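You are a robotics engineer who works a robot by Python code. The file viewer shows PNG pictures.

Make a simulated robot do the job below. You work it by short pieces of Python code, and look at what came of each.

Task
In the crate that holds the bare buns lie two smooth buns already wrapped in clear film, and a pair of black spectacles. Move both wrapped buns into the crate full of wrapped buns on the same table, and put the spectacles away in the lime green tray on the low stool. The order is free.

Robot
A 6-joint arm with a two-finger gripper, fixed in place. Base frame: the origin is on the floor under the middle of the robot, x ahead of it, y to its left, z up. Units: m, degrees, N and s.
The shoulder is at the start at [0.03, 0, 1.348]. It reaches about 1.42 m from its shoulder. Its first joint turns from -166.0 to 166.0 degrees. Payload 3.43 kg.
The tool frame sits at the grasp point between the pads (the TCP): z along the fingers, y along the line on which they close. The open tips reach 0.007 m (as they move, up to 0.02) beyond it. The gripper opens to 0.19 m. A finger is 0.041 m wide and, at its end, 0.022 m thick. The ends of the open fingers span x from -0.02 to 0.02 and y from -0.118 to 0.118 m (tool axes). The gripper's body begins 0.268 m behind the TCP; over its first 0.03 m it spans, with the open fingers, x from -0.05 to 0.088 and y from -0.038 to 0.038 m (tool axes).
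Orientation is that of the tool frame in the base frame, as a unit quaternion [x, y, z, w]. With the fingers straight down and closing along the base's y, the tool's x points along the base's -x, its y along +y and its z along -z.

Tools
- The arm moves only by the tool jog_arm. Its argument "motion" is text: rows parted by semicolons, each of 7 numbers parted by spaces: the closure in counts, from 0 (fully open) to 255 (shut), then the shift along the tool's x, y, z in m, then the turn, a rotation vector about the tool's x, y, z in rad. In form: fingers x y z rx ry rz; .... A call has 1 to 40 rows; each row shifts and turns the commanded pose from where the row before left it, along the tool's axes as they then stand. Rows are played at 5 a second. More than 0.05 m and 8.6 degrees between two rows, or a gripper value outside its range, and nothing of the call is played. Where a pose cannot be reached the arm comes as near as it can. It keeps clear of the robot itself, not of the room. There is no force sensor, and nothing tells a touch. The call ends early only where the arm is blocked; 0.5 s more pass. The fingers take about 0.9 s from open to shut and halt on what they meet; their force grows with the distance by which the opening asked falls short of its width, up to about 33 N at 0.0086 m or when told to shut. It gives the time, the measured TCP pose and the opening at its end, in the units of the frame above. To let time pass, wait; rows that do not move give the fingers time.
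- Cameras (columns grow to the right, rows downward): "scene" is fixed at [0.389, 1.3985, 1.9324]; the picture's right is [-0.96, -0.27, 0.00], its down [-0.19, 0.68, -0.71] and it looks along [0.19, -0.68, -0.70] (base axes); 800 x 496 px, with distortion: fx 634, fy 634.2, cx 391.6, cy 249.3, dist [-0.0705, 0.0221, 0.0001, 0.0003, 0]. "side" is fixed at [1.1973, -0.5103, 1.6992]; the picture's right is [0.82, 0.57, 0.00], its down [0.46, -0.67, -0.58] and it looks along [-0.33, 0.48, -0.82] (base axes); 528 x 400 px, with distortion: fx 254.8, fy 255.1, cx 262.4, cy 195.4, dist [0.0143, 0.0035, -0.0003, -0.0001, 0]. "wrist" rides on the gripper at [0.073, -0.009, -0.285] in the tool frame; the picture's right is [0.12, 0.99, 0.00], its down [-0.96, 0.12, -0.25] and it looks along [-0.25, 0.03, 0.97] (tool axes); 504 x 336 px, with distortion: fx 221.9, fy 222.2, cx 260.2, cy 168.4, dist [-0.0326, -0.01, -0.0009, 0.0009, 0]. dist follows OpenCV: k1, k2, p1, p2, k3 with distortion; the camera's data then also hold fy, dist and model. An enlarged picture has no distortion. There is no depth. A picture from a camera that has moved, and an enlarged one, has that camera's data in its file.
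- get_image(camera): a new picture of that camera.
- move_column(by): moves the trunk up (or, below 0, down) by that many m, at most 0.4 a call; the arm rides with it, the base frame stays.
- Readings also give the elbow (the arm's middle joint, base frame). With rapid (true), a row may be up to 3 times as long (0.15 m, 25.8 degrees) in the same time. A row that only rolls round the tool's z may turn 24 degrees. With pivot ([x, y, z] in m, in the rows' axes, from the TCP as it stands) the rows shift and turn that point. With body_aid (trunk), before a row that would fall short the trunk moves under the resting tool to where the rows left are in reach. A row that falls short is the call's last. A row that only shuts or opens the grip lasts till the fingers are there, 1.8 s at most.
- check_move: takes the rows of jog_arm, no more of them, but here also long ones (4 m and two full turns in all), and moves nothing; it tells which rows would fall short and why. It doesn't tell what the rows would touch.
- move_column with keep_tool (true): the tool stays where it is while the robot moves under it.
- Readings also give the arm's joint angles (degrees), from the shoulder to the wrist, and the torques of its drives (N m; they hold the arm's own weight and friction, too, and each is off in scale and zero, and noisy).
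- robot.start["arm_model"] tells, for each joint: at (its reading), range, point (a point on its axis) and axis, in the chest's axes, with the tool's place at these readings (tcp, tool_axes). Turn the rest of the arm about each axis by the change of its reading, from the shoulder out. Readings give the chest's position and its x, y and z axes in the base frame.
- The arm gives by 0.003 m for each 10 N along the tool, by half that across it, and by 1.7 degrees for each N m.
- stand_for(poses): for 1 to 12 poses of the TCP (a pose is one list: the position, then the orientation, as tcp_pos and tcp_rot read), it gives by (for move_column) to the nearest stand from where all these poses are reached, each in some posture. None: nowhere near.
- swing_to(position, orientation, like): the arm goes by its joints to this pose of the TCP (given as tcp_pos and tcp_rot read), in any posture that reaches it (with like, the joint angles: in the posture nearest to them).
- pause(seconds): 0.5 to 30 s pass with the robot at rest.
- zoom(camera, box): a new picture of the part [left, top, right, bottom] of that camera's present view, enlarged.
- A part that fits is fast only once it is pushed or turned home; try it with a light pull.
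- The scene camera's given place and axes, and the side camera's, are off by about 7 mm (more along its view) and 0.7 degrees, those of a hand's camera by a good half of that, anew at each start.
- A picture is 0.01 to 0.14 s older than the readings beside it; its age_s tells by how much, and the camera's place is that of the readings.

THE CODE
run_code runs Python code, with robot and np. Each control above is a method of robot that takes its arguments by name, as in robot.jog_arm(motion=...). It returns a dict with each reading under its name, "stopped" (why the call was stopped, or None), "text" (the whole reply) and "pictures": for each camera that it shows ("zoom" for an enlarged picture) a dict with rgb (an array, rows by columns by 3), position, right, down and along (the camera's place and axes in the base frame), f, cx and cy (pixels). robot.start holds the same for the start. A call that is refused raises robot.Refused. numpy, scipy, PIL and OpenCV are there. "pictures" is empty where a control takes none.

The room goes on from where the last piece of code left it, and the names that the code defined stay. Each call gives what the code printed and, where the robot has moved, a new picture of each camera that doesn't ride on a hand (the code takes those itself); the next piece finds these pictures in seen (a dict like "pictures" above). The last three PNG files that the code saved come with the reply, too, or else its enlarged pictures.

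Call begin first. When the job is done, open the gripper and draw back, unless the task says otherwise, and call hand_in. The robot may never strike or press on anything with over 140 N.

Request:
begin()

```text
The code runs in /workdir/runs/start0.
t: 0.0
tcp_pos: [0.7069, -0.1586, 1.0617]
tcp_rot: [-0.001, 1.0, -0.001, -0.001]
grip_width: 0.19
joint angles: [13.3, 37.1, 0.0, 102.2, 0.0, 40.7, -13.3]
joint torques: [-1.55, -41.81, -2.5, -10.88, 0.05, 0.03, 0.3]
elbow: [0.4025, -0.084, 1.7757]
trunk travel left (down, up): [-0.325, 0.115]
chest position: [0.0003, 0.0019, 1.3468]
chest axes: [[1.0, -0.0002, -0.0009], [0.0002, 1.0, 0.0], [0.0009, 0.0, 1.0]]
at 0 s; pictures: scene, side
```

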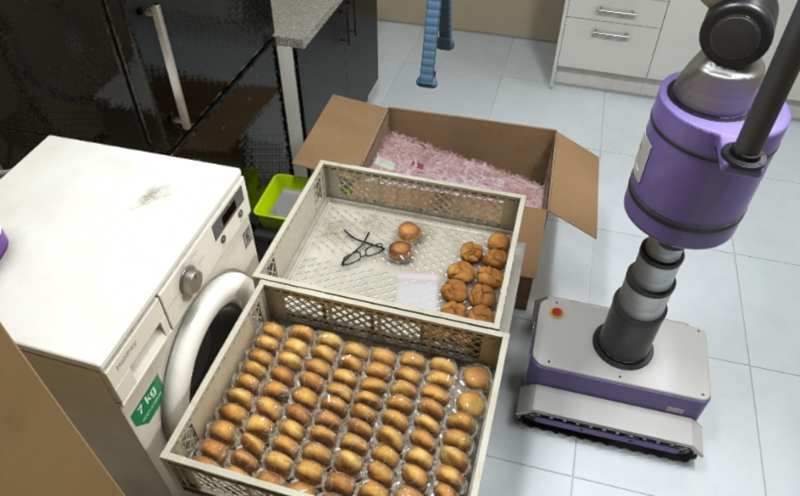

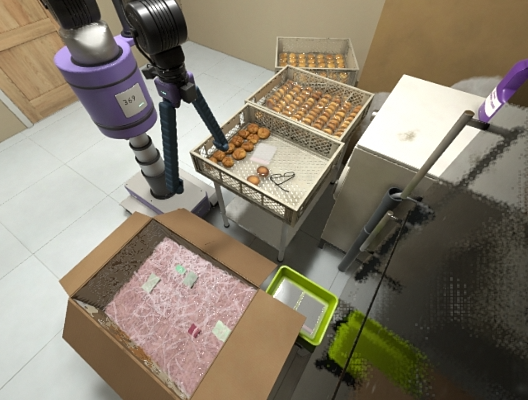

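```python
import numpy as np, cv2
from PIL import Image
print({k:v for k,v in robot.start.items() if k not in('pictures','text')})
for k,p in robot.start['pictures'].items(): print(k,{a:b for a,b in p.items() if a!='rgb'})
z=robot.zoom(camera='scene',box=[300,170,540,330])
Image.fromarray(z['pictures']['zoom']['rgb']).save('a.png')
z=robot.zoom(camera='side',box=[180,30,400,240])
Image.fromarray(z['pictures']['zoom']['rgb']).save('b.png')
w=robot.get_image(camera='wrist')
print(w['text'])
Image.fromarray(w['pictures']['wrist']['rgb']).save('c.png')
print({a:b for a,b in w['pictures']['wrist'].items() if a!='rgb'})
```

```text
{'stopped': None, 't': 0.0, 'tcp_pos': [0.7069, -0.1586, 1.0617], 'tcp_rot': [-0.001, 1.0, -0.001, -0.001], 'grip_width': 0.19, 'joint angles': [13.3, 37.1, 0.0, 102.2, 0.0, 40.7, -13.3], 'joint torques': [-1.55, -41.81, -2.5, -10.88, 0.05, 0.03, 0.3], 'elbow': [0.4025, -0.084, 1.7757], 'trunk travel left (down, up)': [-0.325, 0.115], 'chest position': [0.0003, 0.0019, 1.3468], 'chest axes': [[1.0, -0.0002, -0.0009], [0.0002, 1.0, 0.0], [0.0009, 0.0, 1.0]], 'arm_model': {'at': [13.26, 37.13, 0.0, 102.21, 0.0, 40.66, -13.26], 'range': [[-164.0, 164.0], [-84.0, 118.0], [0.0, 0.0], [2.0, 147.0], [-164.0, 164.0], [-115.0, 115.0], [-172.0, 172.0]], 'point': [[0.0289, 0.0, -0.1765], [0.0288, 0.0, 0.0015], [0.1291, -0.0237, 0.138], [0.3982, -0.0871, 0.4292], [0.5187, -0.1155, 0.3542], [0.7044, -0.1592, 0.1326], [0.7044, -0.1592, 0.0626]], 'axis': [[0.0009, 0.0, -1.0], [0.2293, 0.9733, 0.0002], [0.0, 0.0, 0.0], [0.2293, 0.9733, 0.0002], [0.6349, -0.1494, -0.758], [0.2294, 0.9733, 0.0002], [0.0009, 0.0, -1.0]], 'slides': [False, False, False, False, False, False, False], 'tcp': [0.7047, -0.1592, -0.2824], 'tool_axes': [[-1.0, 0.0, -0.0009], [0.0, 1.0, 0.0],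 [0.0009, 0.0, -1.0]]}}
scene {'position': array([0.389 , 1.3985, 1.9324]), 'right': array([-0.962 , -0.2729,  0.    ]), 'down': array([-0.1922,  0.6776, -0.7098]), 'along': array([ 0.1937, -0.6829, -0.7044]), 'f': 634.0, 'cx': 391.6, 'cy': 249.3, 'fy': 634.2, 'dist': array([-0.0705,  0.0221,  0.0001,  0.0003,  0.    ]), 'model': 'radial', 'age_s': 0.021}
wrist {'position': array([ 0.6348, -0.1688,  1.3469]), 'right': array([-1.209e-01,  9.927e-01, -4.000e-04]), 'down': array([0.962 , 0.1173, 0.2465]), 'along': array([ 0.2447,  0.0295, -0.9691]), 'f': 221.9, 'cx': 260.2, 'cy': 168.4, 'fy': 222.2, 'dist': array([-0.0326, -0.01  , -0.0009,  0.0009,  0.    ]), 'model': 'radial', 'age_s': 0.027}
side {'position': array([ 1.1973, -0.5103,  1.6992]), 'right': array([0.8231, 0.5678, 0.    ]), 'down': array([ 0.4631, -0.6714, -0.5786]), 'along': array([-0.3285,  0.4762, -0.8156]), 'f': 254.8, 'cx': 262.4, 'cy': 195.4, 'fy': 255.1, 'dist': array([ 0.0143,  0.0035, -0.0003, -0.0001,  0.    ]), 'model': 'radial', 'age_s': 0.037}
taken
{'position': array([ 0.6348, -0.1688,  1.3469]), 'right': array([-1.209e-01,  9.927e-01, -4.000e-04]), 'down': array([0.962 , 0.1173, 0.2465]), 'along': array([ 0.2447,  0.0295, -0.9691]), 'f': 221.9, 'cx': 260.2, 'cy': 168.4, 'fy': 222.2, 'dist': array([-0.0326, -0.01  , -0.0009,  0.0009,  0.    ]), 'model': 'radial', 'age_s': 0.027}
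at 0 s; pictures: a.png, b.png, c.png
```

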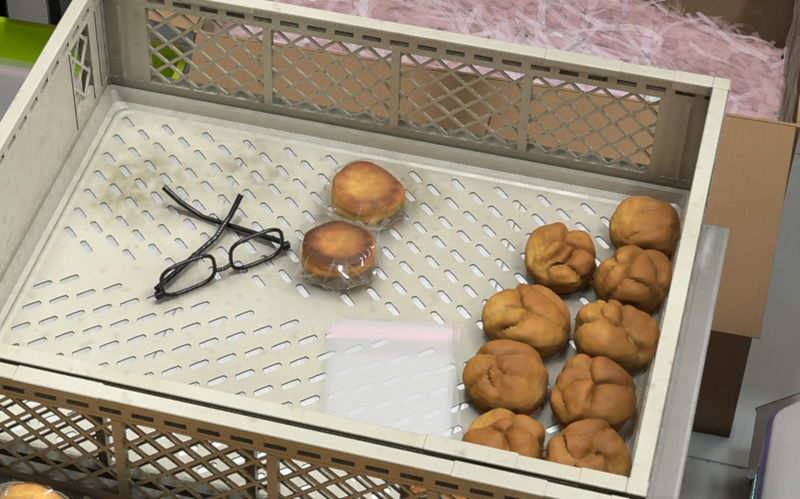

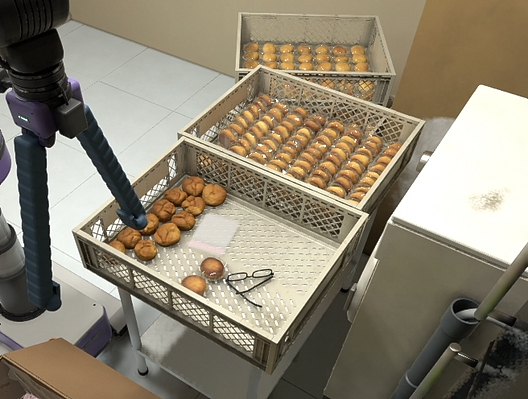

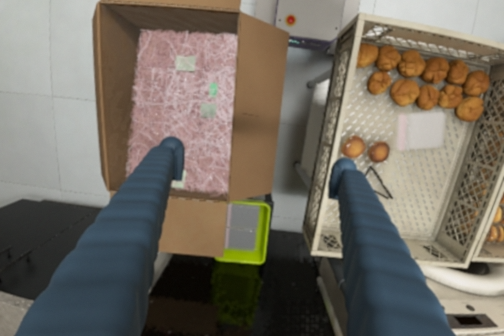

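```python
from scipy.spatial.transform import Rotation as Rot
def ray(p,u,v):
    K=np.array([[p['f'],0,p['cx']],[0,p.get('fy',p['f']),p['cy']],[0,0,1.]])
    d=np.array(p.get('dist',np.zeros(5)),float) if p.get('dist') is not None else np.zeros(5)
    x,y=cv2.undistortPoints(np.array([[[u,v]]],float),K,d)[0,0]
    r=np.array(p['right'])*x+np.array(p['down'])*y+np.array(p['along'])
    return np.array(p['position'],float),r/np.linalg.norm(r)
def proj(p,X):
    K=np.array([[p['f'],0,p['cx']],[0,p.get('fy',p['f']),p['cy']],[0,0,1.]])
    d=np.array(p.get('dist',np.zeros(5)),float) if p.get('dist') is not None else np.zeros(5)
    X=np.atleast_2d(np.array(X,float))-np.array(p['position'])
    R=np.array([p['right'],p['down'],p['along']])
    return cv2.projectPoints((X@R.T).reshape(-1,1,3),np.zeros(3),np.zeros(3),K,d)[0].reshape(-1,2)
def tri(*obs):
    A=np.zeros((3,3));b=np.zeros(3);rs=[]
    for p,u,v in obs:
        o,r=ray(p,u,v);M=np.eye(3)-np.outer(r,r);A+=M;b+=M@o;rs.append((o,M))
    X=np.linalg.solve(A,b)
    return X.round(4),[round(float(np.linalg.norm(M@(X-o))),4) for o,M in rs]
def onz(p,u,v,z):
    o,r=ray(p,u,v);return (o+r*(z-o[2])/r[2]).round(4)
def save(p,n,s=1):
    im=Image.fromarray(p['rgb'])
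    if s!=1: im=im.resize((int(im.width*s),int(im.height*s)),Image.BICUBIC)
    im.save(n)
def zoom(c,box,n=None):
    p=robot.zoom(camera=c,box=box)['pictures']['zoom']
    if n: save(p,n)
    return p
def img(c,n=None,s=1):
    p=robot.get_image(camera=c)['pictures'][c]
    if n: save(p,n,s)
    return p
S0=robot.start['pictures']['scene'];D0=robot.start['pictures']['side'];W0=robot.start['pictures']['wrist']
print('bunA',tri((S0,410,231),(D0,253,181),(W0,353,147)))
print('bunB',tri((S0,401,251),(D0,263,171),(W0,379,152)))
print('crate corners')
print(tri((S0,322,161),(D0,295,211)))
print(tri((S0,526,195),(D0,190,152)))
print(tri((S0,254,275),(D0,345,144)))
print(tri((S0,499,327),(D0,247,104)))
print('crate2',tri((S0,262,281),(D0,345,140)),tri((S0,509,334),(D0,246,101)),tri((S0,161,456),(D0,374,94)))
zs1=zoom('scene',[150,260,530,496],'a.png')
zs2=zoom('side',[240,240,360,360],'b.png')
zs3=zoom('scene',[220,140,340,240],'c.png')
print({a:b for a,b in zs1.items() if a!='rgb'})
```

```text
bunA (array([0.7013, 0.1178, 0.6975]), [0.0034, 0.0045, 0.0017])
bunB (array([0.7055, 0.2008, 0.6962]), [0.0036, 0.0043, 0.0023])
crate corners
(array([0.9933, 0.0176, 0.8137]), [0.0012, 0.0012])
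(array([0.4027, 0.0173, 0.8164]), [0.0051, 0.0051])
(array([0.9966, 0.4915, 0.8152]), [0.005, 0.005])
(array([0.4007, 0.4849, 0.8107]), [0.0027, 0.0027])
crate2 (array([0.9775, 0.5088, 0.8186]), [0.0142, 0.0142]) (array([0.3783, 0.5019, 0.8129]), [0.0051, 0.0051]) (array([0.9666, 0.9744, 0.8174]), [0.0011, 0.0011])
{'position': array([0.389 , 1.3985, 1.9324]), 'right': array([-0.962 , -0.2729,  0.    ]), 'down': array([-0.1922,  0.6776, -0.7098]), 'along': array([ 0.1937, -0.6829, -0.7044]), 'f': 1311.2, 'cx': 509.8, 'cy': -21.8, 'age_s': 0.021}
at 0 s; pictures: a.png, b.png, c.png
```

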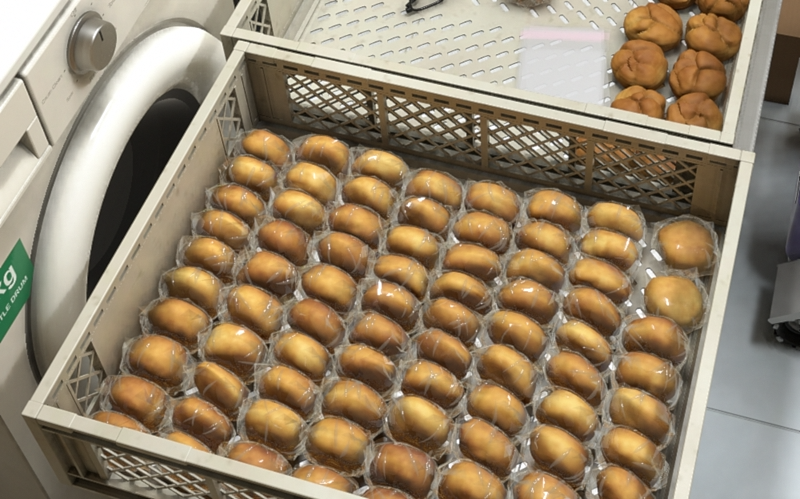

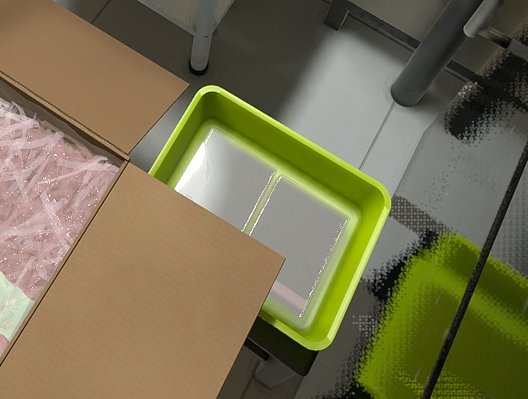

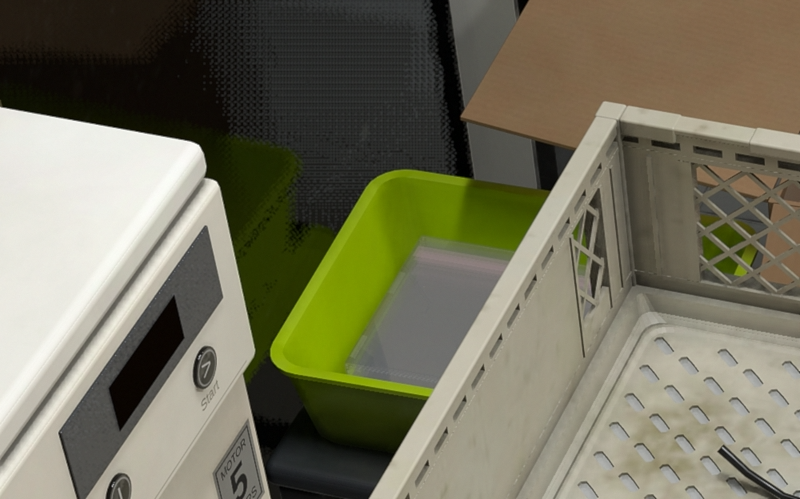

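```python
zw=zoom('wrist',[150,180,300,280],'a.png')
print({a:b for a,b in zw.items() if a!='rgb'})
print('tray far-left (x+,y+)',tri((zs3,277,362),(zs2,389,193)))
print('tray (x+,y-)',tri((zs3,388,172),(zs2,322,348)))
print('flap corner',tri((zs3,463,119),(zs2,285,259)))
print(tri((S0,333,95),(D0,251,399)), tri((S0,293,161),(D0,305,318)))
for z in (0.3,0.35,0.4,0.45): print(z,onz(zs2,205,88,z),onz(zs2,389,193,z),onz(zs2,322,348,z))
zw2=zoom('wrist',[300,100,450,200],'b.png')
```

```text
{'position': array([ 0.6348, -0.1688,  1.3469]), 'right': array([-1.209e-01,  9.927e-01, -4.000e-04]), 'down': array([0.962 , 0.1173, 0.2465]), 'along': array([ 0.2447,  0.0295, -0.9691]), 'f': 718.5, 'cx': 369.4, 'cy': -37.8, 'age_s': 0.027}
tray far-left (x+,y+) (array([ 1.309 , -0.0709,  0.4631]), [0.0048, 0.0048])
tray (x+,y-) (array([ 1.3185, -0.2899,  0.4653]), [0.0054, 0.0054])
flap corner (array([ 1.2285, -0.2487,  0.563 ]), [0.0046, 0.0046])
(array([ 1.1907, -0.5788,  0.655 ]), [0.0082, 0.0082]) (array([ 1.2259, -0.2542,  0.5708]), [0.0031, 0.0031])
0.3 [ 1.003  -0.0312  0.3   ] [ 1.3288 -0.0106  0.3   ] [ 1.3405 -0.2579  0.3   ]
0.35 [ 1.0099 -0.0483  0.35  ] [ 1.3241 -0.0284  0.35  ] [ 1.3354 -0.2669  0.35  ]
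0.4 [ 1.0169 -0.0654  0.4   ] [ 1.3194 -0.0463  0.4   ] [ 1.3302 -0.276   0.4   ]
0.45 [ 1.0238 -0.0825  0.45  ] [ 1.3147 -0.0641  0.45  ] [ 1.3251 -0.285   0.45  ]
at 0 s; pictures: a.png, b.png
```

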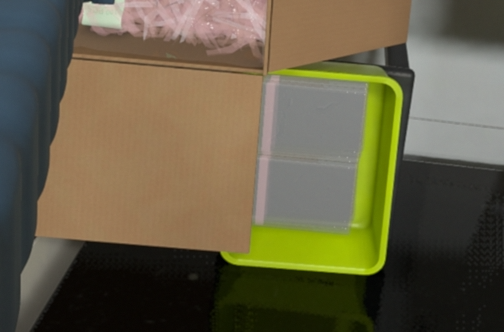

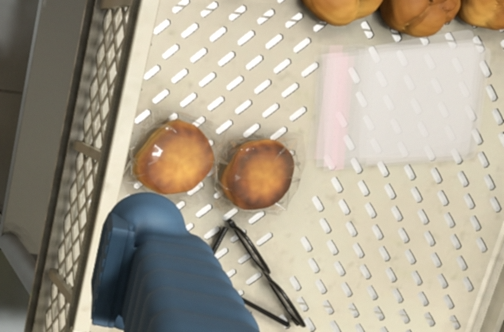

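```python
st={'pos':np.array(robot.start['tcp_pos']),'R':Rot.from_quat(robot.start['tcp_rot']),'g':0}
def upd(r):
    st['pos']=np.array(r['tcp_pos']);st['R']=Rot.from_quat(r['tcp_rot']);st['last']=r
def show(r):
    print('t',r['t'],'pos',r['tcp_pos'],'rot',r['tcp_rot'],'w',r['grip_width'],'stopped',r['stopped'],'\n  q',r['joint angles'],'tau',r['joint torques'],'elbow',r['elbow'])
def Rdown(yaw=0,tilt=0):
    # yaw about base z; tilt: fingers lean towards the (yawed) +x
    return Rot.from_euler('z',yaw,degrees=True)*Rot.from_euler('y',-tilt,degrees=True)*Rot.from_quat([0,1,0,0])
def rows_to(pos,R,g,step=0.04,astep=7,p0=None,R0=None):
    p0=st['pos'] if p0 is None else p0;R0=st['R'] if R0 is None else R0
    pos=np.array(pos,float);dr=(R0.inv()*R).as_rotvec()
    n=int(max(1,np.ceil(np.linalg.norm(pos-p0)/step),np.ceil(np.degrees(np.linalg.norm(dr))/astep)))
    rows=[];Rc=R0
    for i in range(n):
        d=Rc.inv().apply((pos-p0)/n)
        rows.append([g,*d,*(dr/n)]);Rc=Rc*Rot.from_rotvec(dr/n)
    return rows
def fmt(rows): return '; '.join('%d '%round(r[0])+' '.join('%.5f'%x for x in r[1:]) for r in rows)
def goto(pos,R=None,g=None,step=0.04,astep=7,quiet=False,**kw):
    R=st['R'] if R is None else R
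    if g is not None: st['g']=g
    rows=rows_to(pos,R,st['g'],step,astep)
    for i in range(0,len(rows),40):
        r=robot.jog_arm(motion=fmt(rows[i:i+40]),**kw);upd(r)
        if r['stopped']: print('STOPPED',r['text']);break
    if not quiet: show(r)
    return r
def grip(g,n=1):
    st['g']=g
    r=robot.jog_arm(motion=fmt([[g,0,0,0,0,0,0]]*n));upd(r);show(r);return r
r=goto([0.72,0.0,1.06],Rdown(0))
r=goto([0.75,0.2,0.95],Rdown(0))
print(r['text'])
W1=img('wrist','a.png',2)
```

```text
t 2.0 pos [0.7201, -0.0004, 1.0593] rot [-0.001, 1.0, -0.001, -0.001] w 0.19 stopped None 
  q [0.0, 36.9, 0.0, 103.0, 0.0, 40.1, 0.0] tau [-1.27, -39.8, -2.1, -11.27, 0.12, 0.1, 0.23] elbow [0.4055, 0.0019, 1.7779]
t 3.7 pos [0.751, 0.1979, 0.9546] rot [0.001, 1.0, -0.003, 0.0] w 0.19 stopped None 
  q [-15.7, 48.5, 0.0, 95.3, -0.7, 36.2, 16.3] tau [-2.14, -44.95, -1.97, -11.21, -0.24, 0.2, 0.48] elbow [0.4704, 0.1201, 1.692]
t: 3.7
tcp_pos: [0.751, 0.1979, 0.9546]
tcp_rot: [0.001, 1.0, -0.003, 0.0]
grip_width: 0.19
joint angles: [-15.7, 48.5, 0.0, 95.3, -0.7, 36.2, 16.3]
joint torques: [-2.14, -44.95, -1.97, -11.21, -0.24, 0.2, 0.48]
elbow: [0.4704, 0.1201, 1.692]
joints allow a turn about the tool's z of: [150.0, -180.0]
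trunk travel left (down, up): [-0.325, 0.115]
chest position: [0.0012, -0.0009, 1.3463]
chest axes: [[1.0, -0.0001, -0.0009], [0.0001, 1.0, 0.0005], [0.0009, -0.0005, 1.0]]
at 4 s; pictures: scene, side, a.png
```

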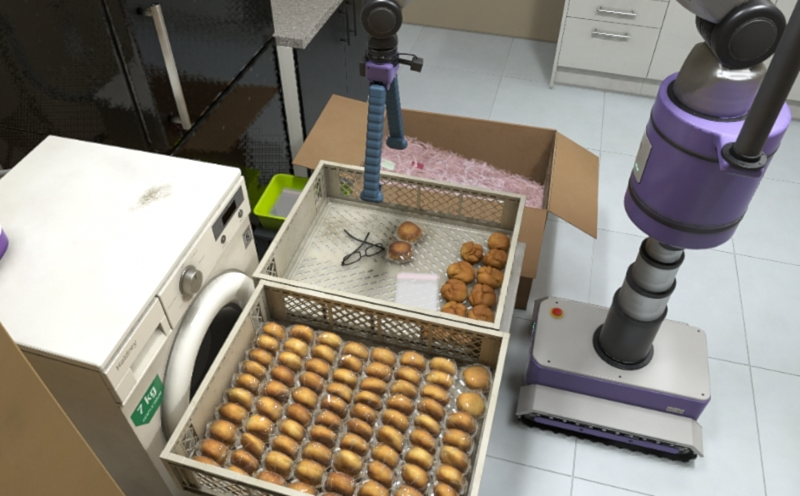

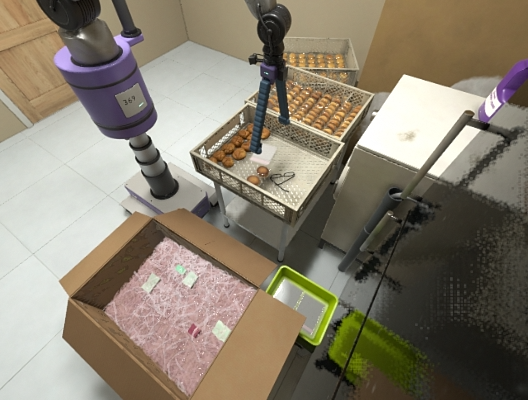

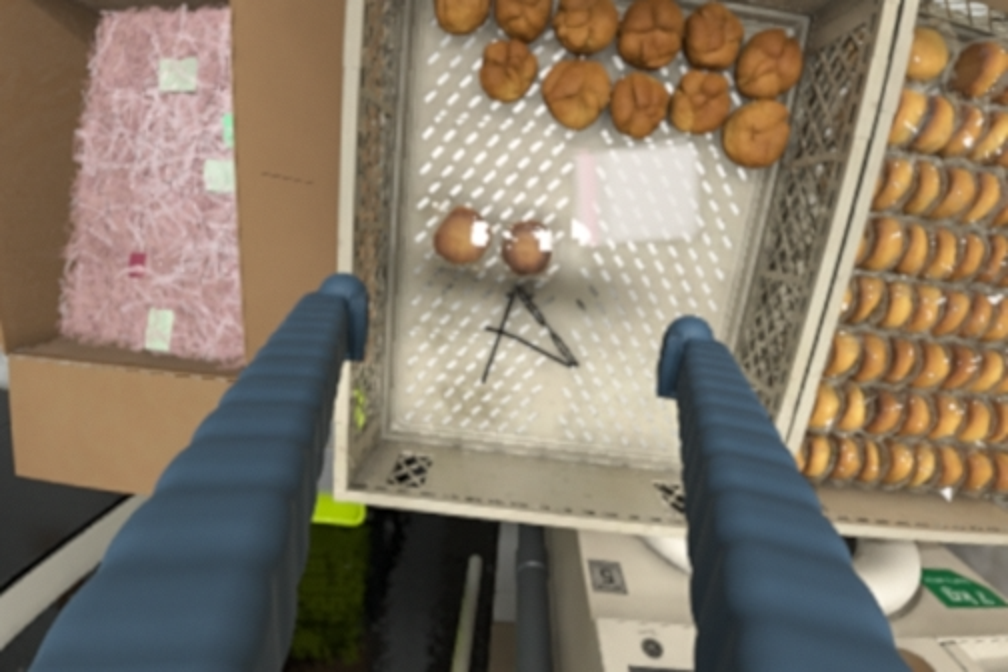

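```python
Z1=zoom('wrist',[190,90,340,200],'a.png')
r=grip(128)
Z1b=img('wrist','b.png',2)
zoom('scene',[330,0,450,220],'c.png')
```

```text
t 4.6 pos [0.7514, 0.1982, 0.9548] rot [-0.001, 1.0, 0.002, 0.0] w 0.0945 stopped None 
  q [-15.4, 48.4, 0.0, 95.5, 0.4, 35.9, 15.1] tau [-1.08, -45.65, -2.01, -10.01, -0.18, 0.37, 0.29] elbow [0.4691, 0.1219, 1.6936]
at 5 s; pictures: scene, side, a.png, b.png, c.png
```

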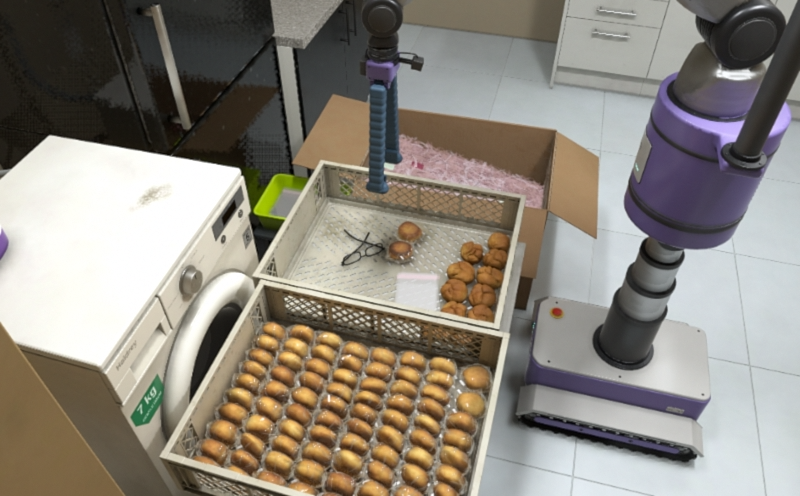

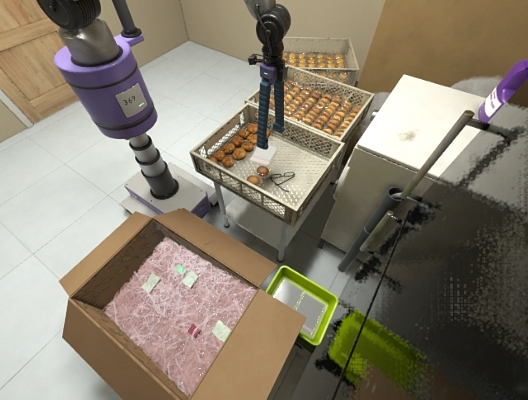

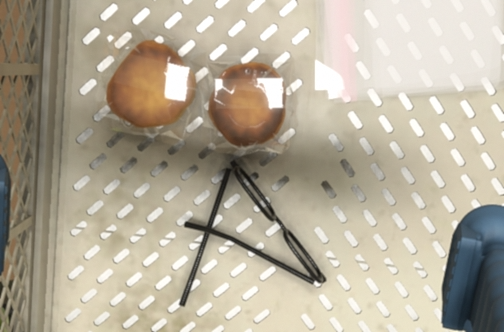

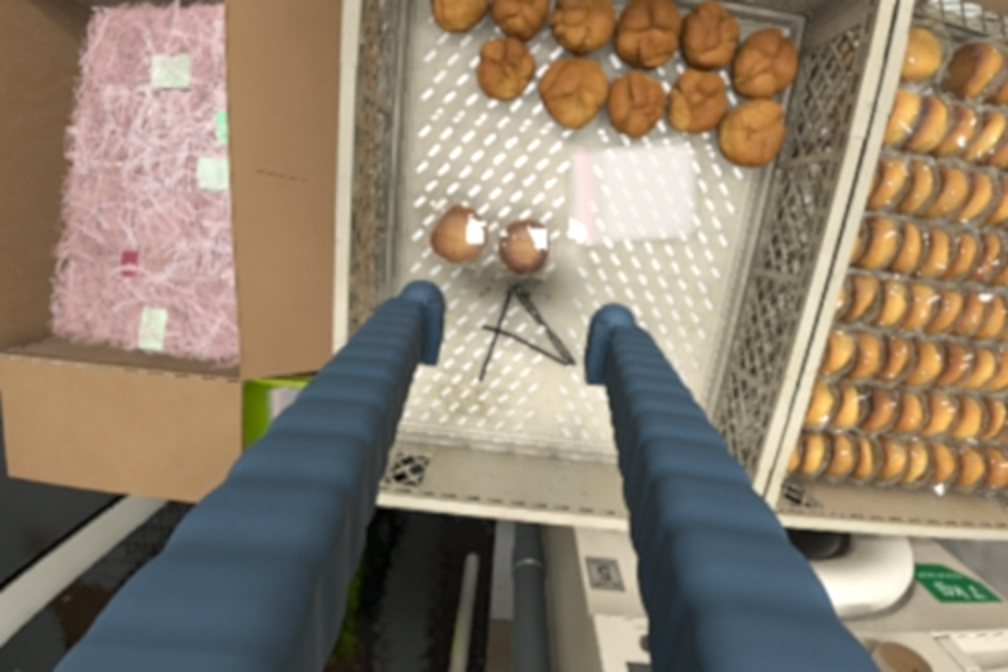

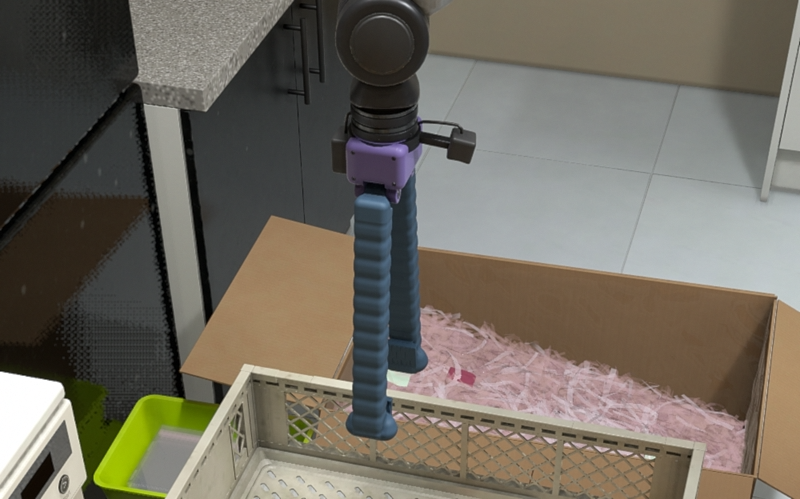

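```python
r=goto([0.70,0.12,0.90],Rdown(90),g=100)
W2=img('wrist')
Z2=zoom('wrist',[150,60,360,200],'a.png')
ZS2=zoom('scene',[330,30,490,280],'b.png')
save(W2,'c.png',2)
```

```text
t 7.7 pos [0.6965, 0.1209, 0.8976] rot [-0.706, 0.708, 0.0, 0.002] w 0.1159 stopped None 
  q [-10.3, 48.8, 0.0, 107.1, 0.3, 23.8, -79.9] tau [-1.15, -45.1, -2.24, -7.56, -0.14, -0.16, 0.24] elbow [0.4816, 0.0805, 1.6884]
at 8 s; pictures: scene, side, a.png, b.png, c.png
```

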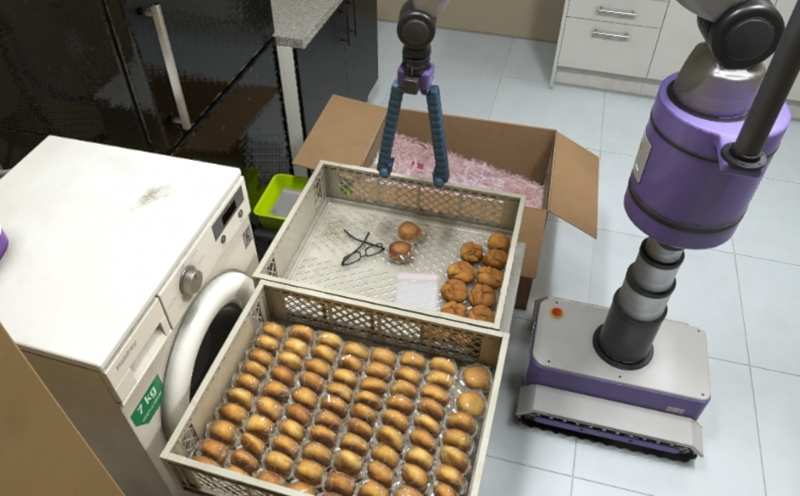

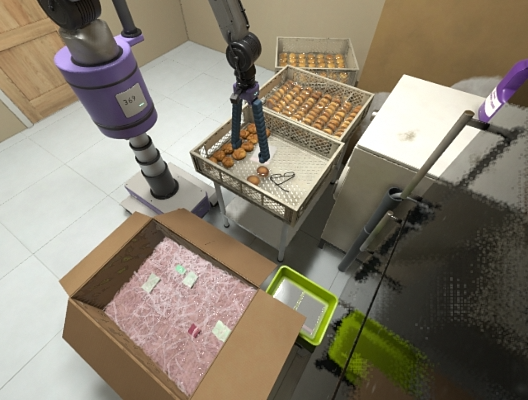

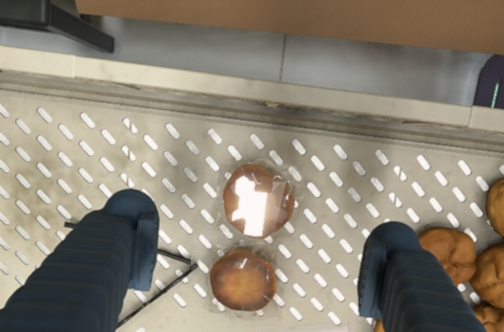

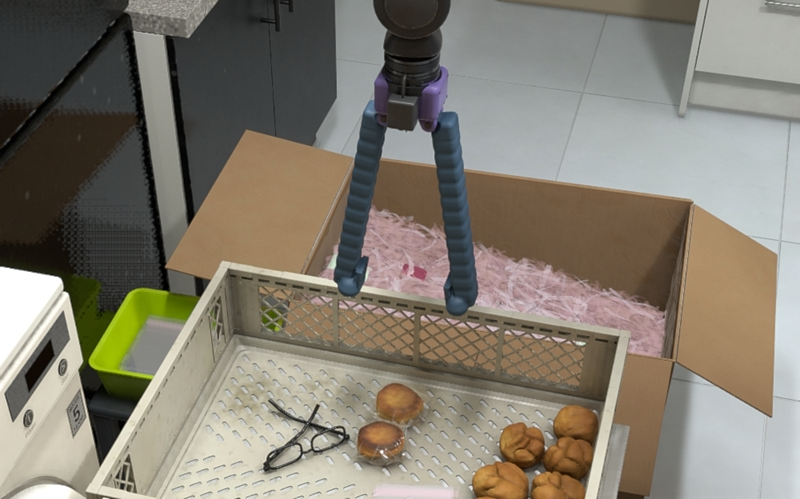

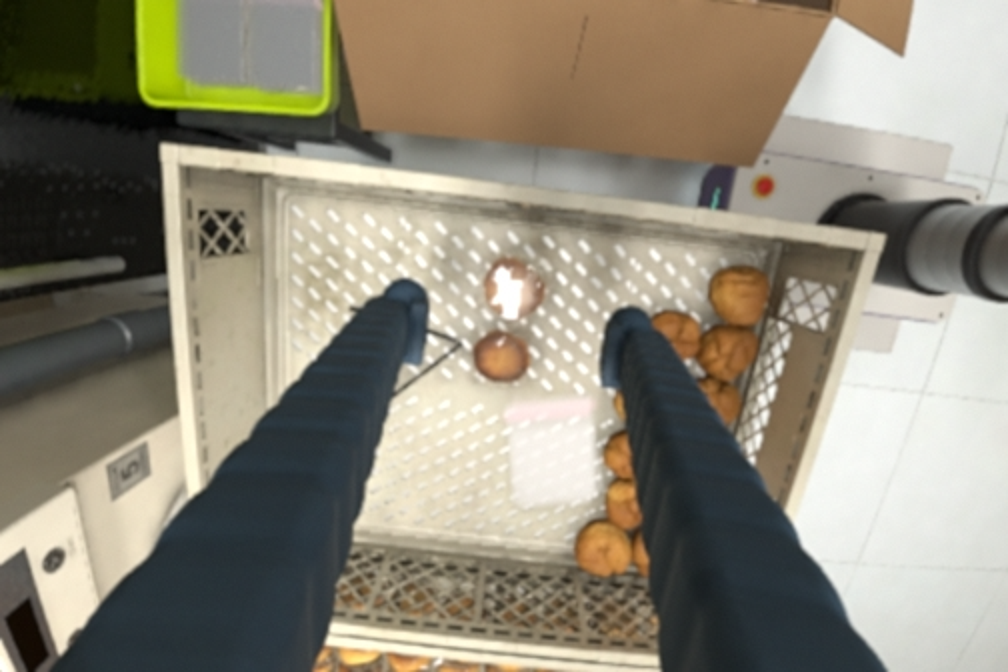

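```python
ZS0=zoom('scene',[300,170,540,330])
print('A',tri((Z1,150,83),(Z2,258,200),(zw2,173,157)), tri((Z1,150,83),(Z2,258,200),(zw2,173,157),(ZS0,368,192)))
print('B',tri((Z1,247,104),(Z2,243,280),(zw2,258,174)), tri((Z1,247,104),(Z2,243,280),(zw2,258,174),(ZS0,339,250)))
print('hinge1',tri((Z1,234,163),(Z2,196,265),(zw2,229,221)),tri((Z1,234,163),(Z2,196,265),(zw2,229,221),(ZS0,289,245)))
print('hinge2',tri((Z1,323,281),(zw2,303,325)),tri((Z1,323,281),(zw2,303,325),(ZS0,156,294)))
print('tip1',tri((Z1,183,304),(Z2,66,224)),tri((Z1,183,304),(Z2,66,224),(ZS0,164,187)))
print('tip2',tri((Z1,186,224),(ZS0,241,195)))
print('bag corner', tri((W2,506/2,405/2),(W1,580/2,245/2)),tri((W2,592/2,398/2),(W1,574/2,150/2)))
# bun diam
for p,a,b in [(Z1,(107,90),(195,83)),(Z1,(150,40),(150,127)),(Z1,(208,104),(286,104)),(Z1,(247,62),(247,147))]:
    print(np.linalg.norm(onz(p,*a,0.695)-onz(p,*b,0.695)))
zoom('scene',[370,140,460,196],'a.png')
zoom('scene',[335,205,435,275],'b.png')
zoom('side',[230,140,310,200],'c.png')
print(proj(seen['scene'],st['pos']))
```

```text
A (array([0.7016, 0.1196, 0.69  ]), [0.0017, 0.0025, 0.0008]) (array([0.7005, 0.1183, 0.6962]), [0.0022, 0.0035, 0.0009, 0.0027])
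B (array([0.7076, 0.1992, 0.6948]), [0.0008, 0.002, 0.0013]) (array([0.7065, 0.1982, 0.6973]), [0.0008, 0.003, 0.0004, 0.0029])
hinge1 (array([0.7581, 0.1946, 0.6752]), [0.0003, 0.001, 0.001]) (array([0.7557, 0.1919, 0.6836]), [0.0027, 0.0024, 0.0017, 0.0038])
hinge2 (array([0.8478, 0.2822, 0.6935]), [0.0001, 0.0001]) (array([0.8482, 0.2842, 0.6885]), [0.0017, 0.0014, 0.0022])
tip1 (array([0.8853, 0.1643, 0.69  ]), [0.0007, 0.0007]) (array([0.8813, 0.1634, 0.6984]), [0.0014, 0.0019, 0.0016])
tip2 (array([0.8076, 0.1605, 0.7049]), [0.0013, 0.0013])
bag corner (array([0.6967, 0.2643, 0.6798]), [0.0009, 0.0009]) (array([0.5919, 0.241 , 0.6837]), [0.0037, 0.0037])
0.07073931014648077
0.06774872692530835
0.06262691114848312
0.06719002902216964
[[411.75290424 176.71020386]]
at 8 s; pictures: a.png, b.png, c.png
```

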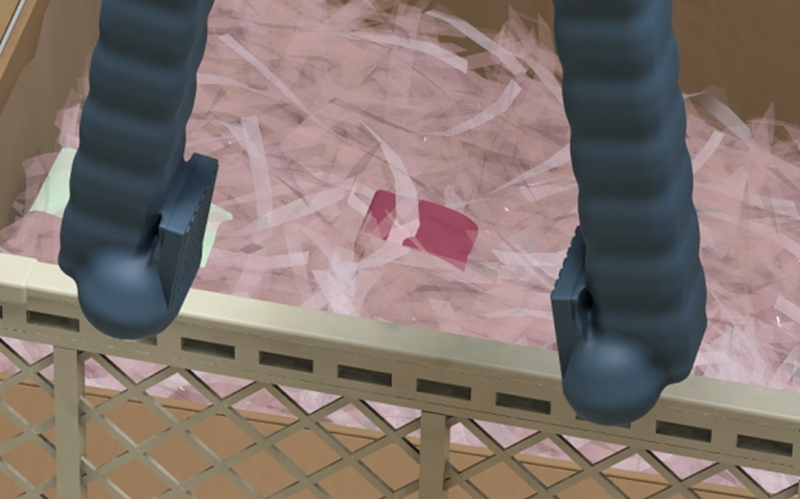

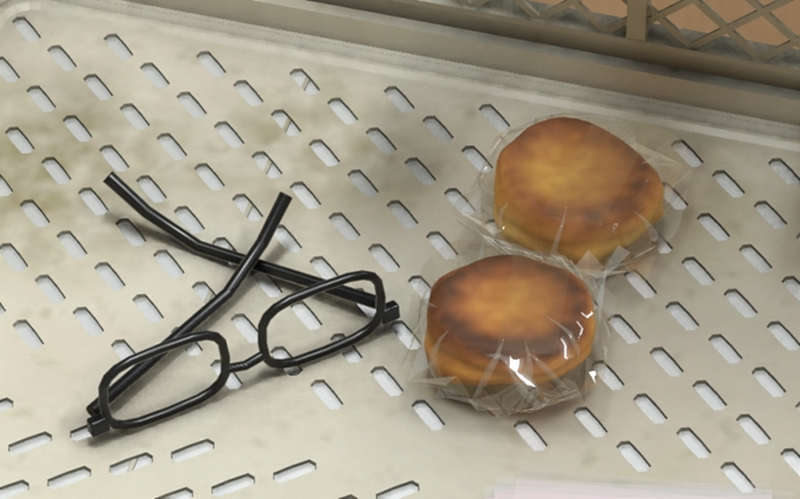

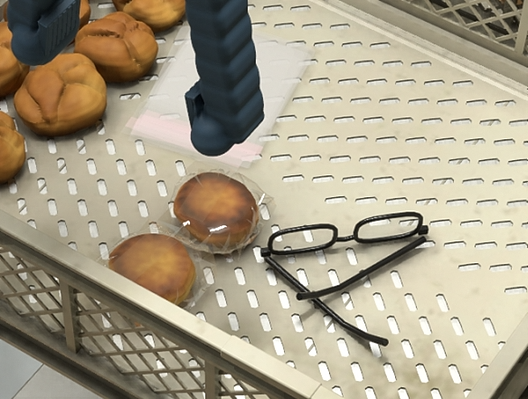

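```python
r=goto([0.68,0.45,0.95],Rdown(90))
W3=img('wrist','a.png',2)
r=goto([0.62,0.70,0.95],Rdown(90))
W4=img('wrist','b.png',2)
Z4=zoom('wrist',[200,40,440,200],'c.png')
```

```text
t 10.0 pos [0.6817, 0.4539, 0.9479] rot [-0.705, 0.709, -0.004, -0.003] w 0.1159 stopped None 
  q [-35.2, 52.4, 0.0, 86.7, -0.8, 41.1, -53.9] tau [-3.45, -47.08, -2.58, -11.91, -0.34, 0.1, 0.53] elbow [0.4225, 0.2764, 1.66]
t 12.0 pos [0.6236, 0.6976, 0.9517] rot [0.708, -0.706, -0.002, -0.001] w 0.1159 stopped None 
  q [-49.5, 63.1, 0.0, 59.9, 0.3, 56.9, -40.8] tau [-2.0, -54.44, -2.47, -14.71, -0.19, 0.39, 0.37] elbow [0.371, 0.4058, 1.5647]
at 12 s; pictures: scene, side, a.png, b.png, c.png
```

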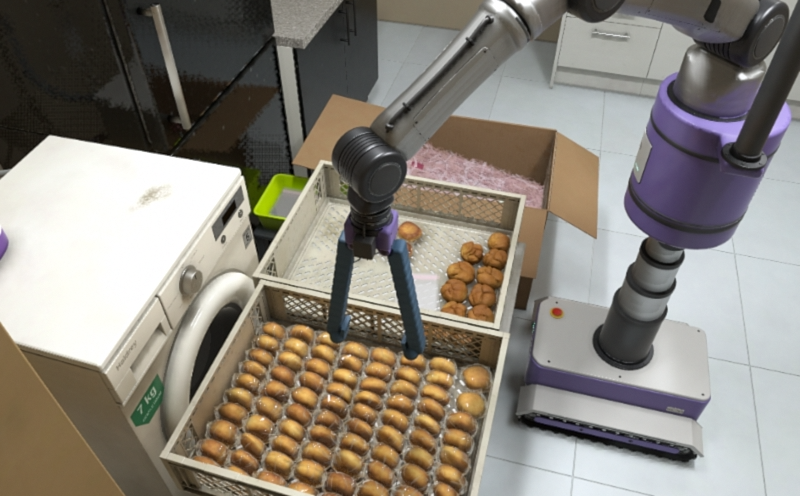

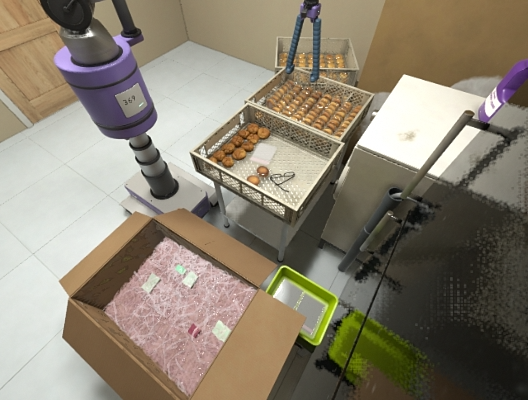

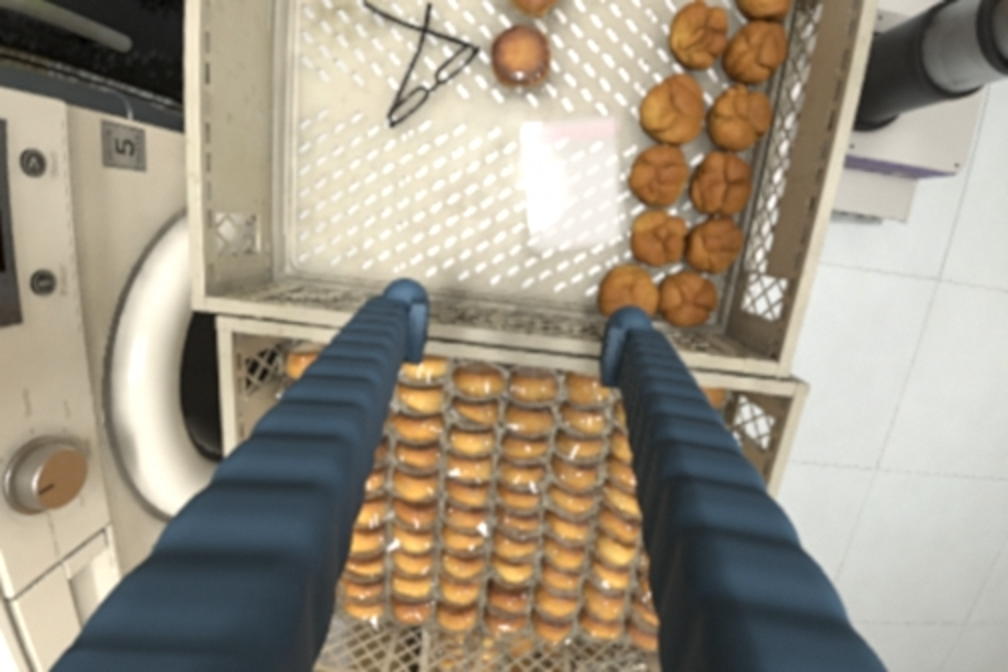

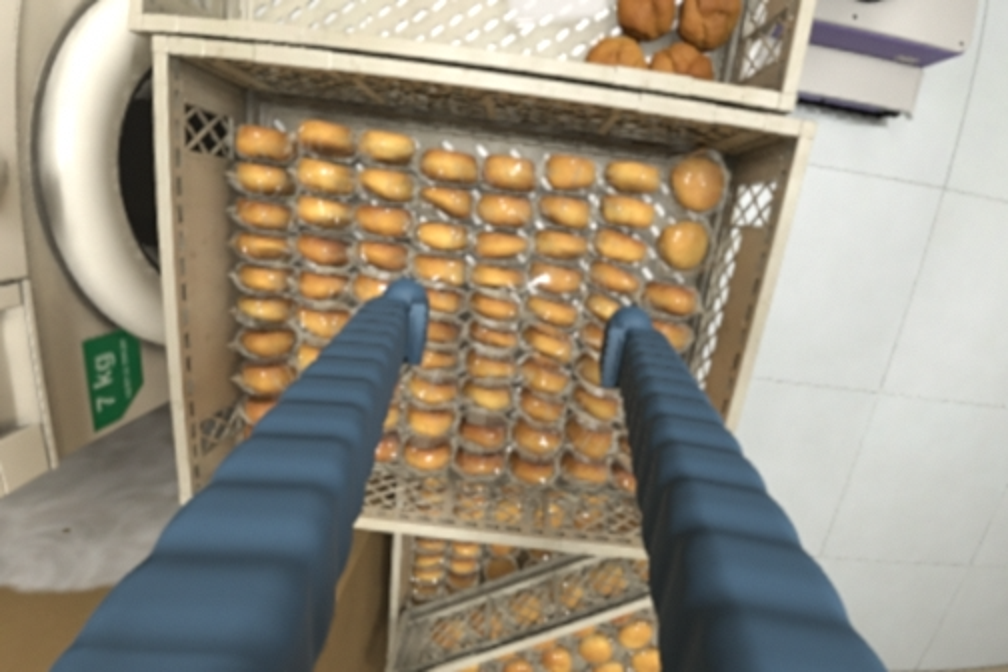

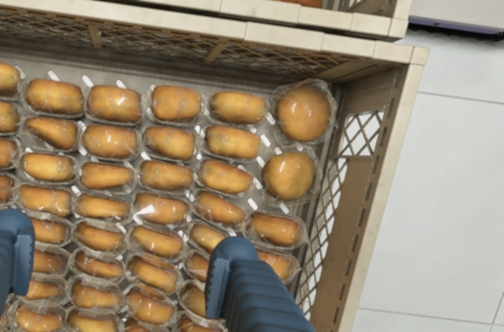

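```python
Za=zoom('wrist',[150,40,390,200])
r=goto([0.70,0.70,0.95],Rdown(90))
Zb=zoom('wrist',[180,40,420,200],'a.png')
sift=cv2.SIFT_create(contrastThreshold=0.01)
def match(p,q,ratio=0.75,maxerr=0.003):
    g=[cv2.cvtColor(x['rgb'],cv2.COLOR_RGB2GRAY) for x in(p,q)]
    k1,d1=sift.detectAndCompute(g[0],None);k2,d2=sift.detectAndCompute(g[1],None)
    out=[]
    for m,n in cv2.BFMatcher().knnMatch(d1,d2,k=2):
        if m.distance<ratio*n.distance:
            a=k1[m.queryIdx].pt;b=k2[m.trainIdx].pt
            try: X,e=tri((p,*a),(q,*b))
            except Exception: continue
            if max(e)<maxerr: out.append((*X,max(e),*a,*b))
    return np.array(out)
M=match(Za,Zb)
M=M[(M[:,2]>0.6)&(M[:,2]<0.9)]
print(len(M))
im=cv2.resize(Za['rgb'],None,fx=2,fy=2).copy()
for m in M:
    cv2.circle(im,(int(m[4]*2),int(m[5]*2)),2,(0,0,255),-1)
    cv2.putText(im,'%d'%(m[2]*1000),(int(m[4]*2),int(m[5]*2)),0,0.35,(0,255,255),1)
Image.fromarray(im).save('b.png')
print(np.histogram(M[:,2],bins=np.arange(0.66,0.83,0.01)))
```

```text
t 12.9 pos [0.6984, 0.698, 0.9505] rot [0.709, -0.705, -0.005, -0.001] w 0.1159 stopped None 
  q [-46.1, 70.4, 0.0, 42.9, 0.5, 66.5, -44.3] tau [-1.47, -57.72, -0.43, -16.02, -0.09, 0.3, 0.67] elbow [0.4141, 0.3998, 1.4957]
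118
(array([13,  7, 17, 13,  9,  8, 17,  9,  3,  1,  2,  0,  2,  1,  9,  0]), array([0.66, 0.67, 0.68, 0.69, 0.7 , 0.71, 0.72, 0.73, 0.74, 0.75, 0.76,
       0.77, 0.78, 0.79, 0.8 , 0.81, 0.82]))
at 13 s; pictures: scene, side, a.png, b.png
```

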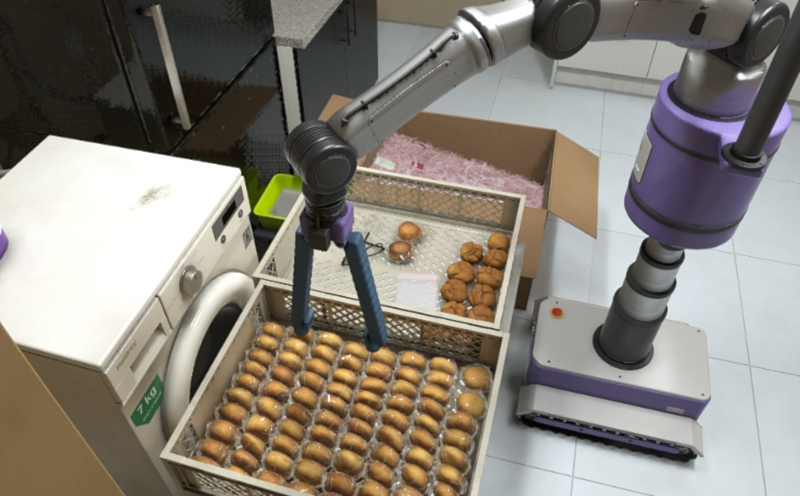

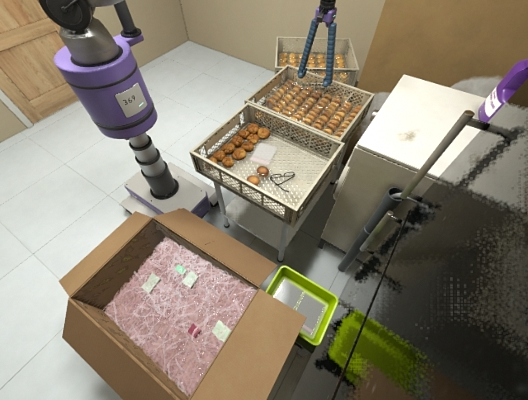

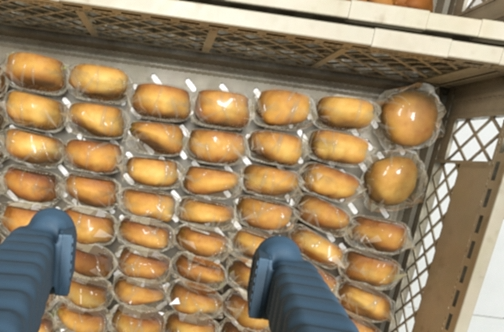

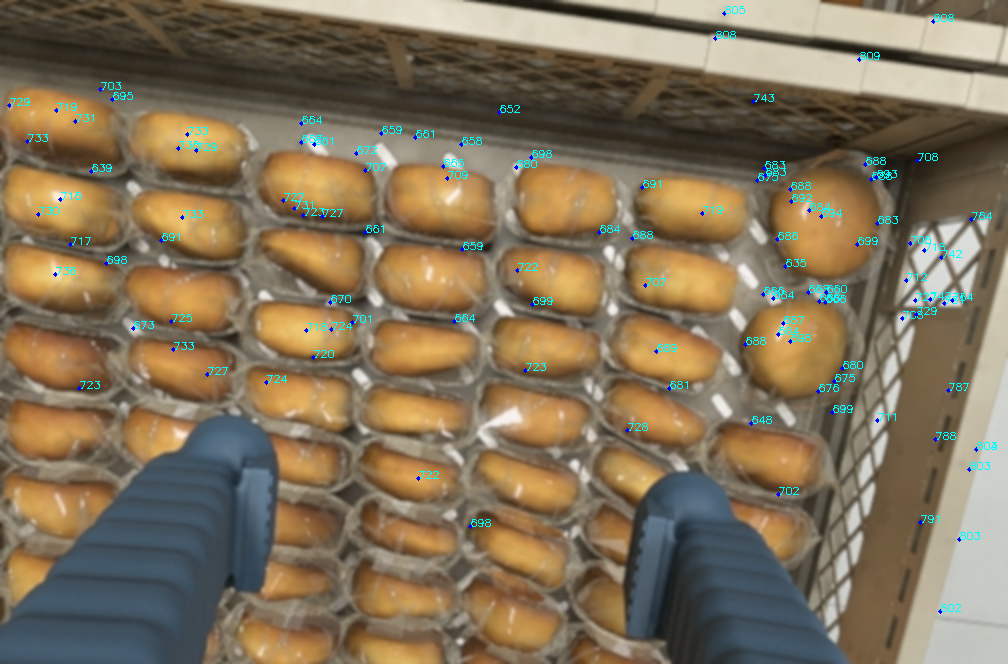

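```python
views=[]
def snap():
    r=robot.pause(seconds=0.5);upd(r)
    p=zoom('wrist',[92,40,428,264])
    views.append((p,st['pos'].copy(),st['R']))
    return p
goto([0.75,0.36,0.95],Rdown(90),g=0,quiet=True);snap()
goto([0.86,0.25,0.92],Rdown(90),quiet=True);snap()
goto([0.66,0.22,0.92],Rdown(90),quiet=True);snap()
goto([0.78,0.25,0.88],Rdown(45),quiet=True);snap()
goto([0.80,0.33,0.92],Rdown(0),quiet=True);snap()
goto([0.80,0.15,0.92],Rdown(0),quiet=True);snap()
goto([0.78,0.24,0.88],Rdown(0,20),quiet=True);snap()
goto([0.80,0.24,0.88],Rdown(-45),quiet=True);snap()
r=goto([0.78,0.24,0.90],Rdown(-90));snap()
Image.fromarray(np.vstack([np.hstack([v[0]['rgb'] for v in views[i:i+3]]) for i in (0,3,6)])).save('a.png')
```

```text
t 34.0 pos [0.7821, 0.2402, 0.9003] rot [0.707, 0.707, -0.001, 0.0] w 0.1896 stopped None 
  q [-17.7, 55.5, 0.0, 87.7, 0.0, 36.9, 107.7] tau [-1.51, -49.77, -2.33, -10.14, -0.02, 0.13, 0.41] elbow [0.5017, 0.1542, 1.6372]
at 35 s; pictures: scene, side, a.png
```

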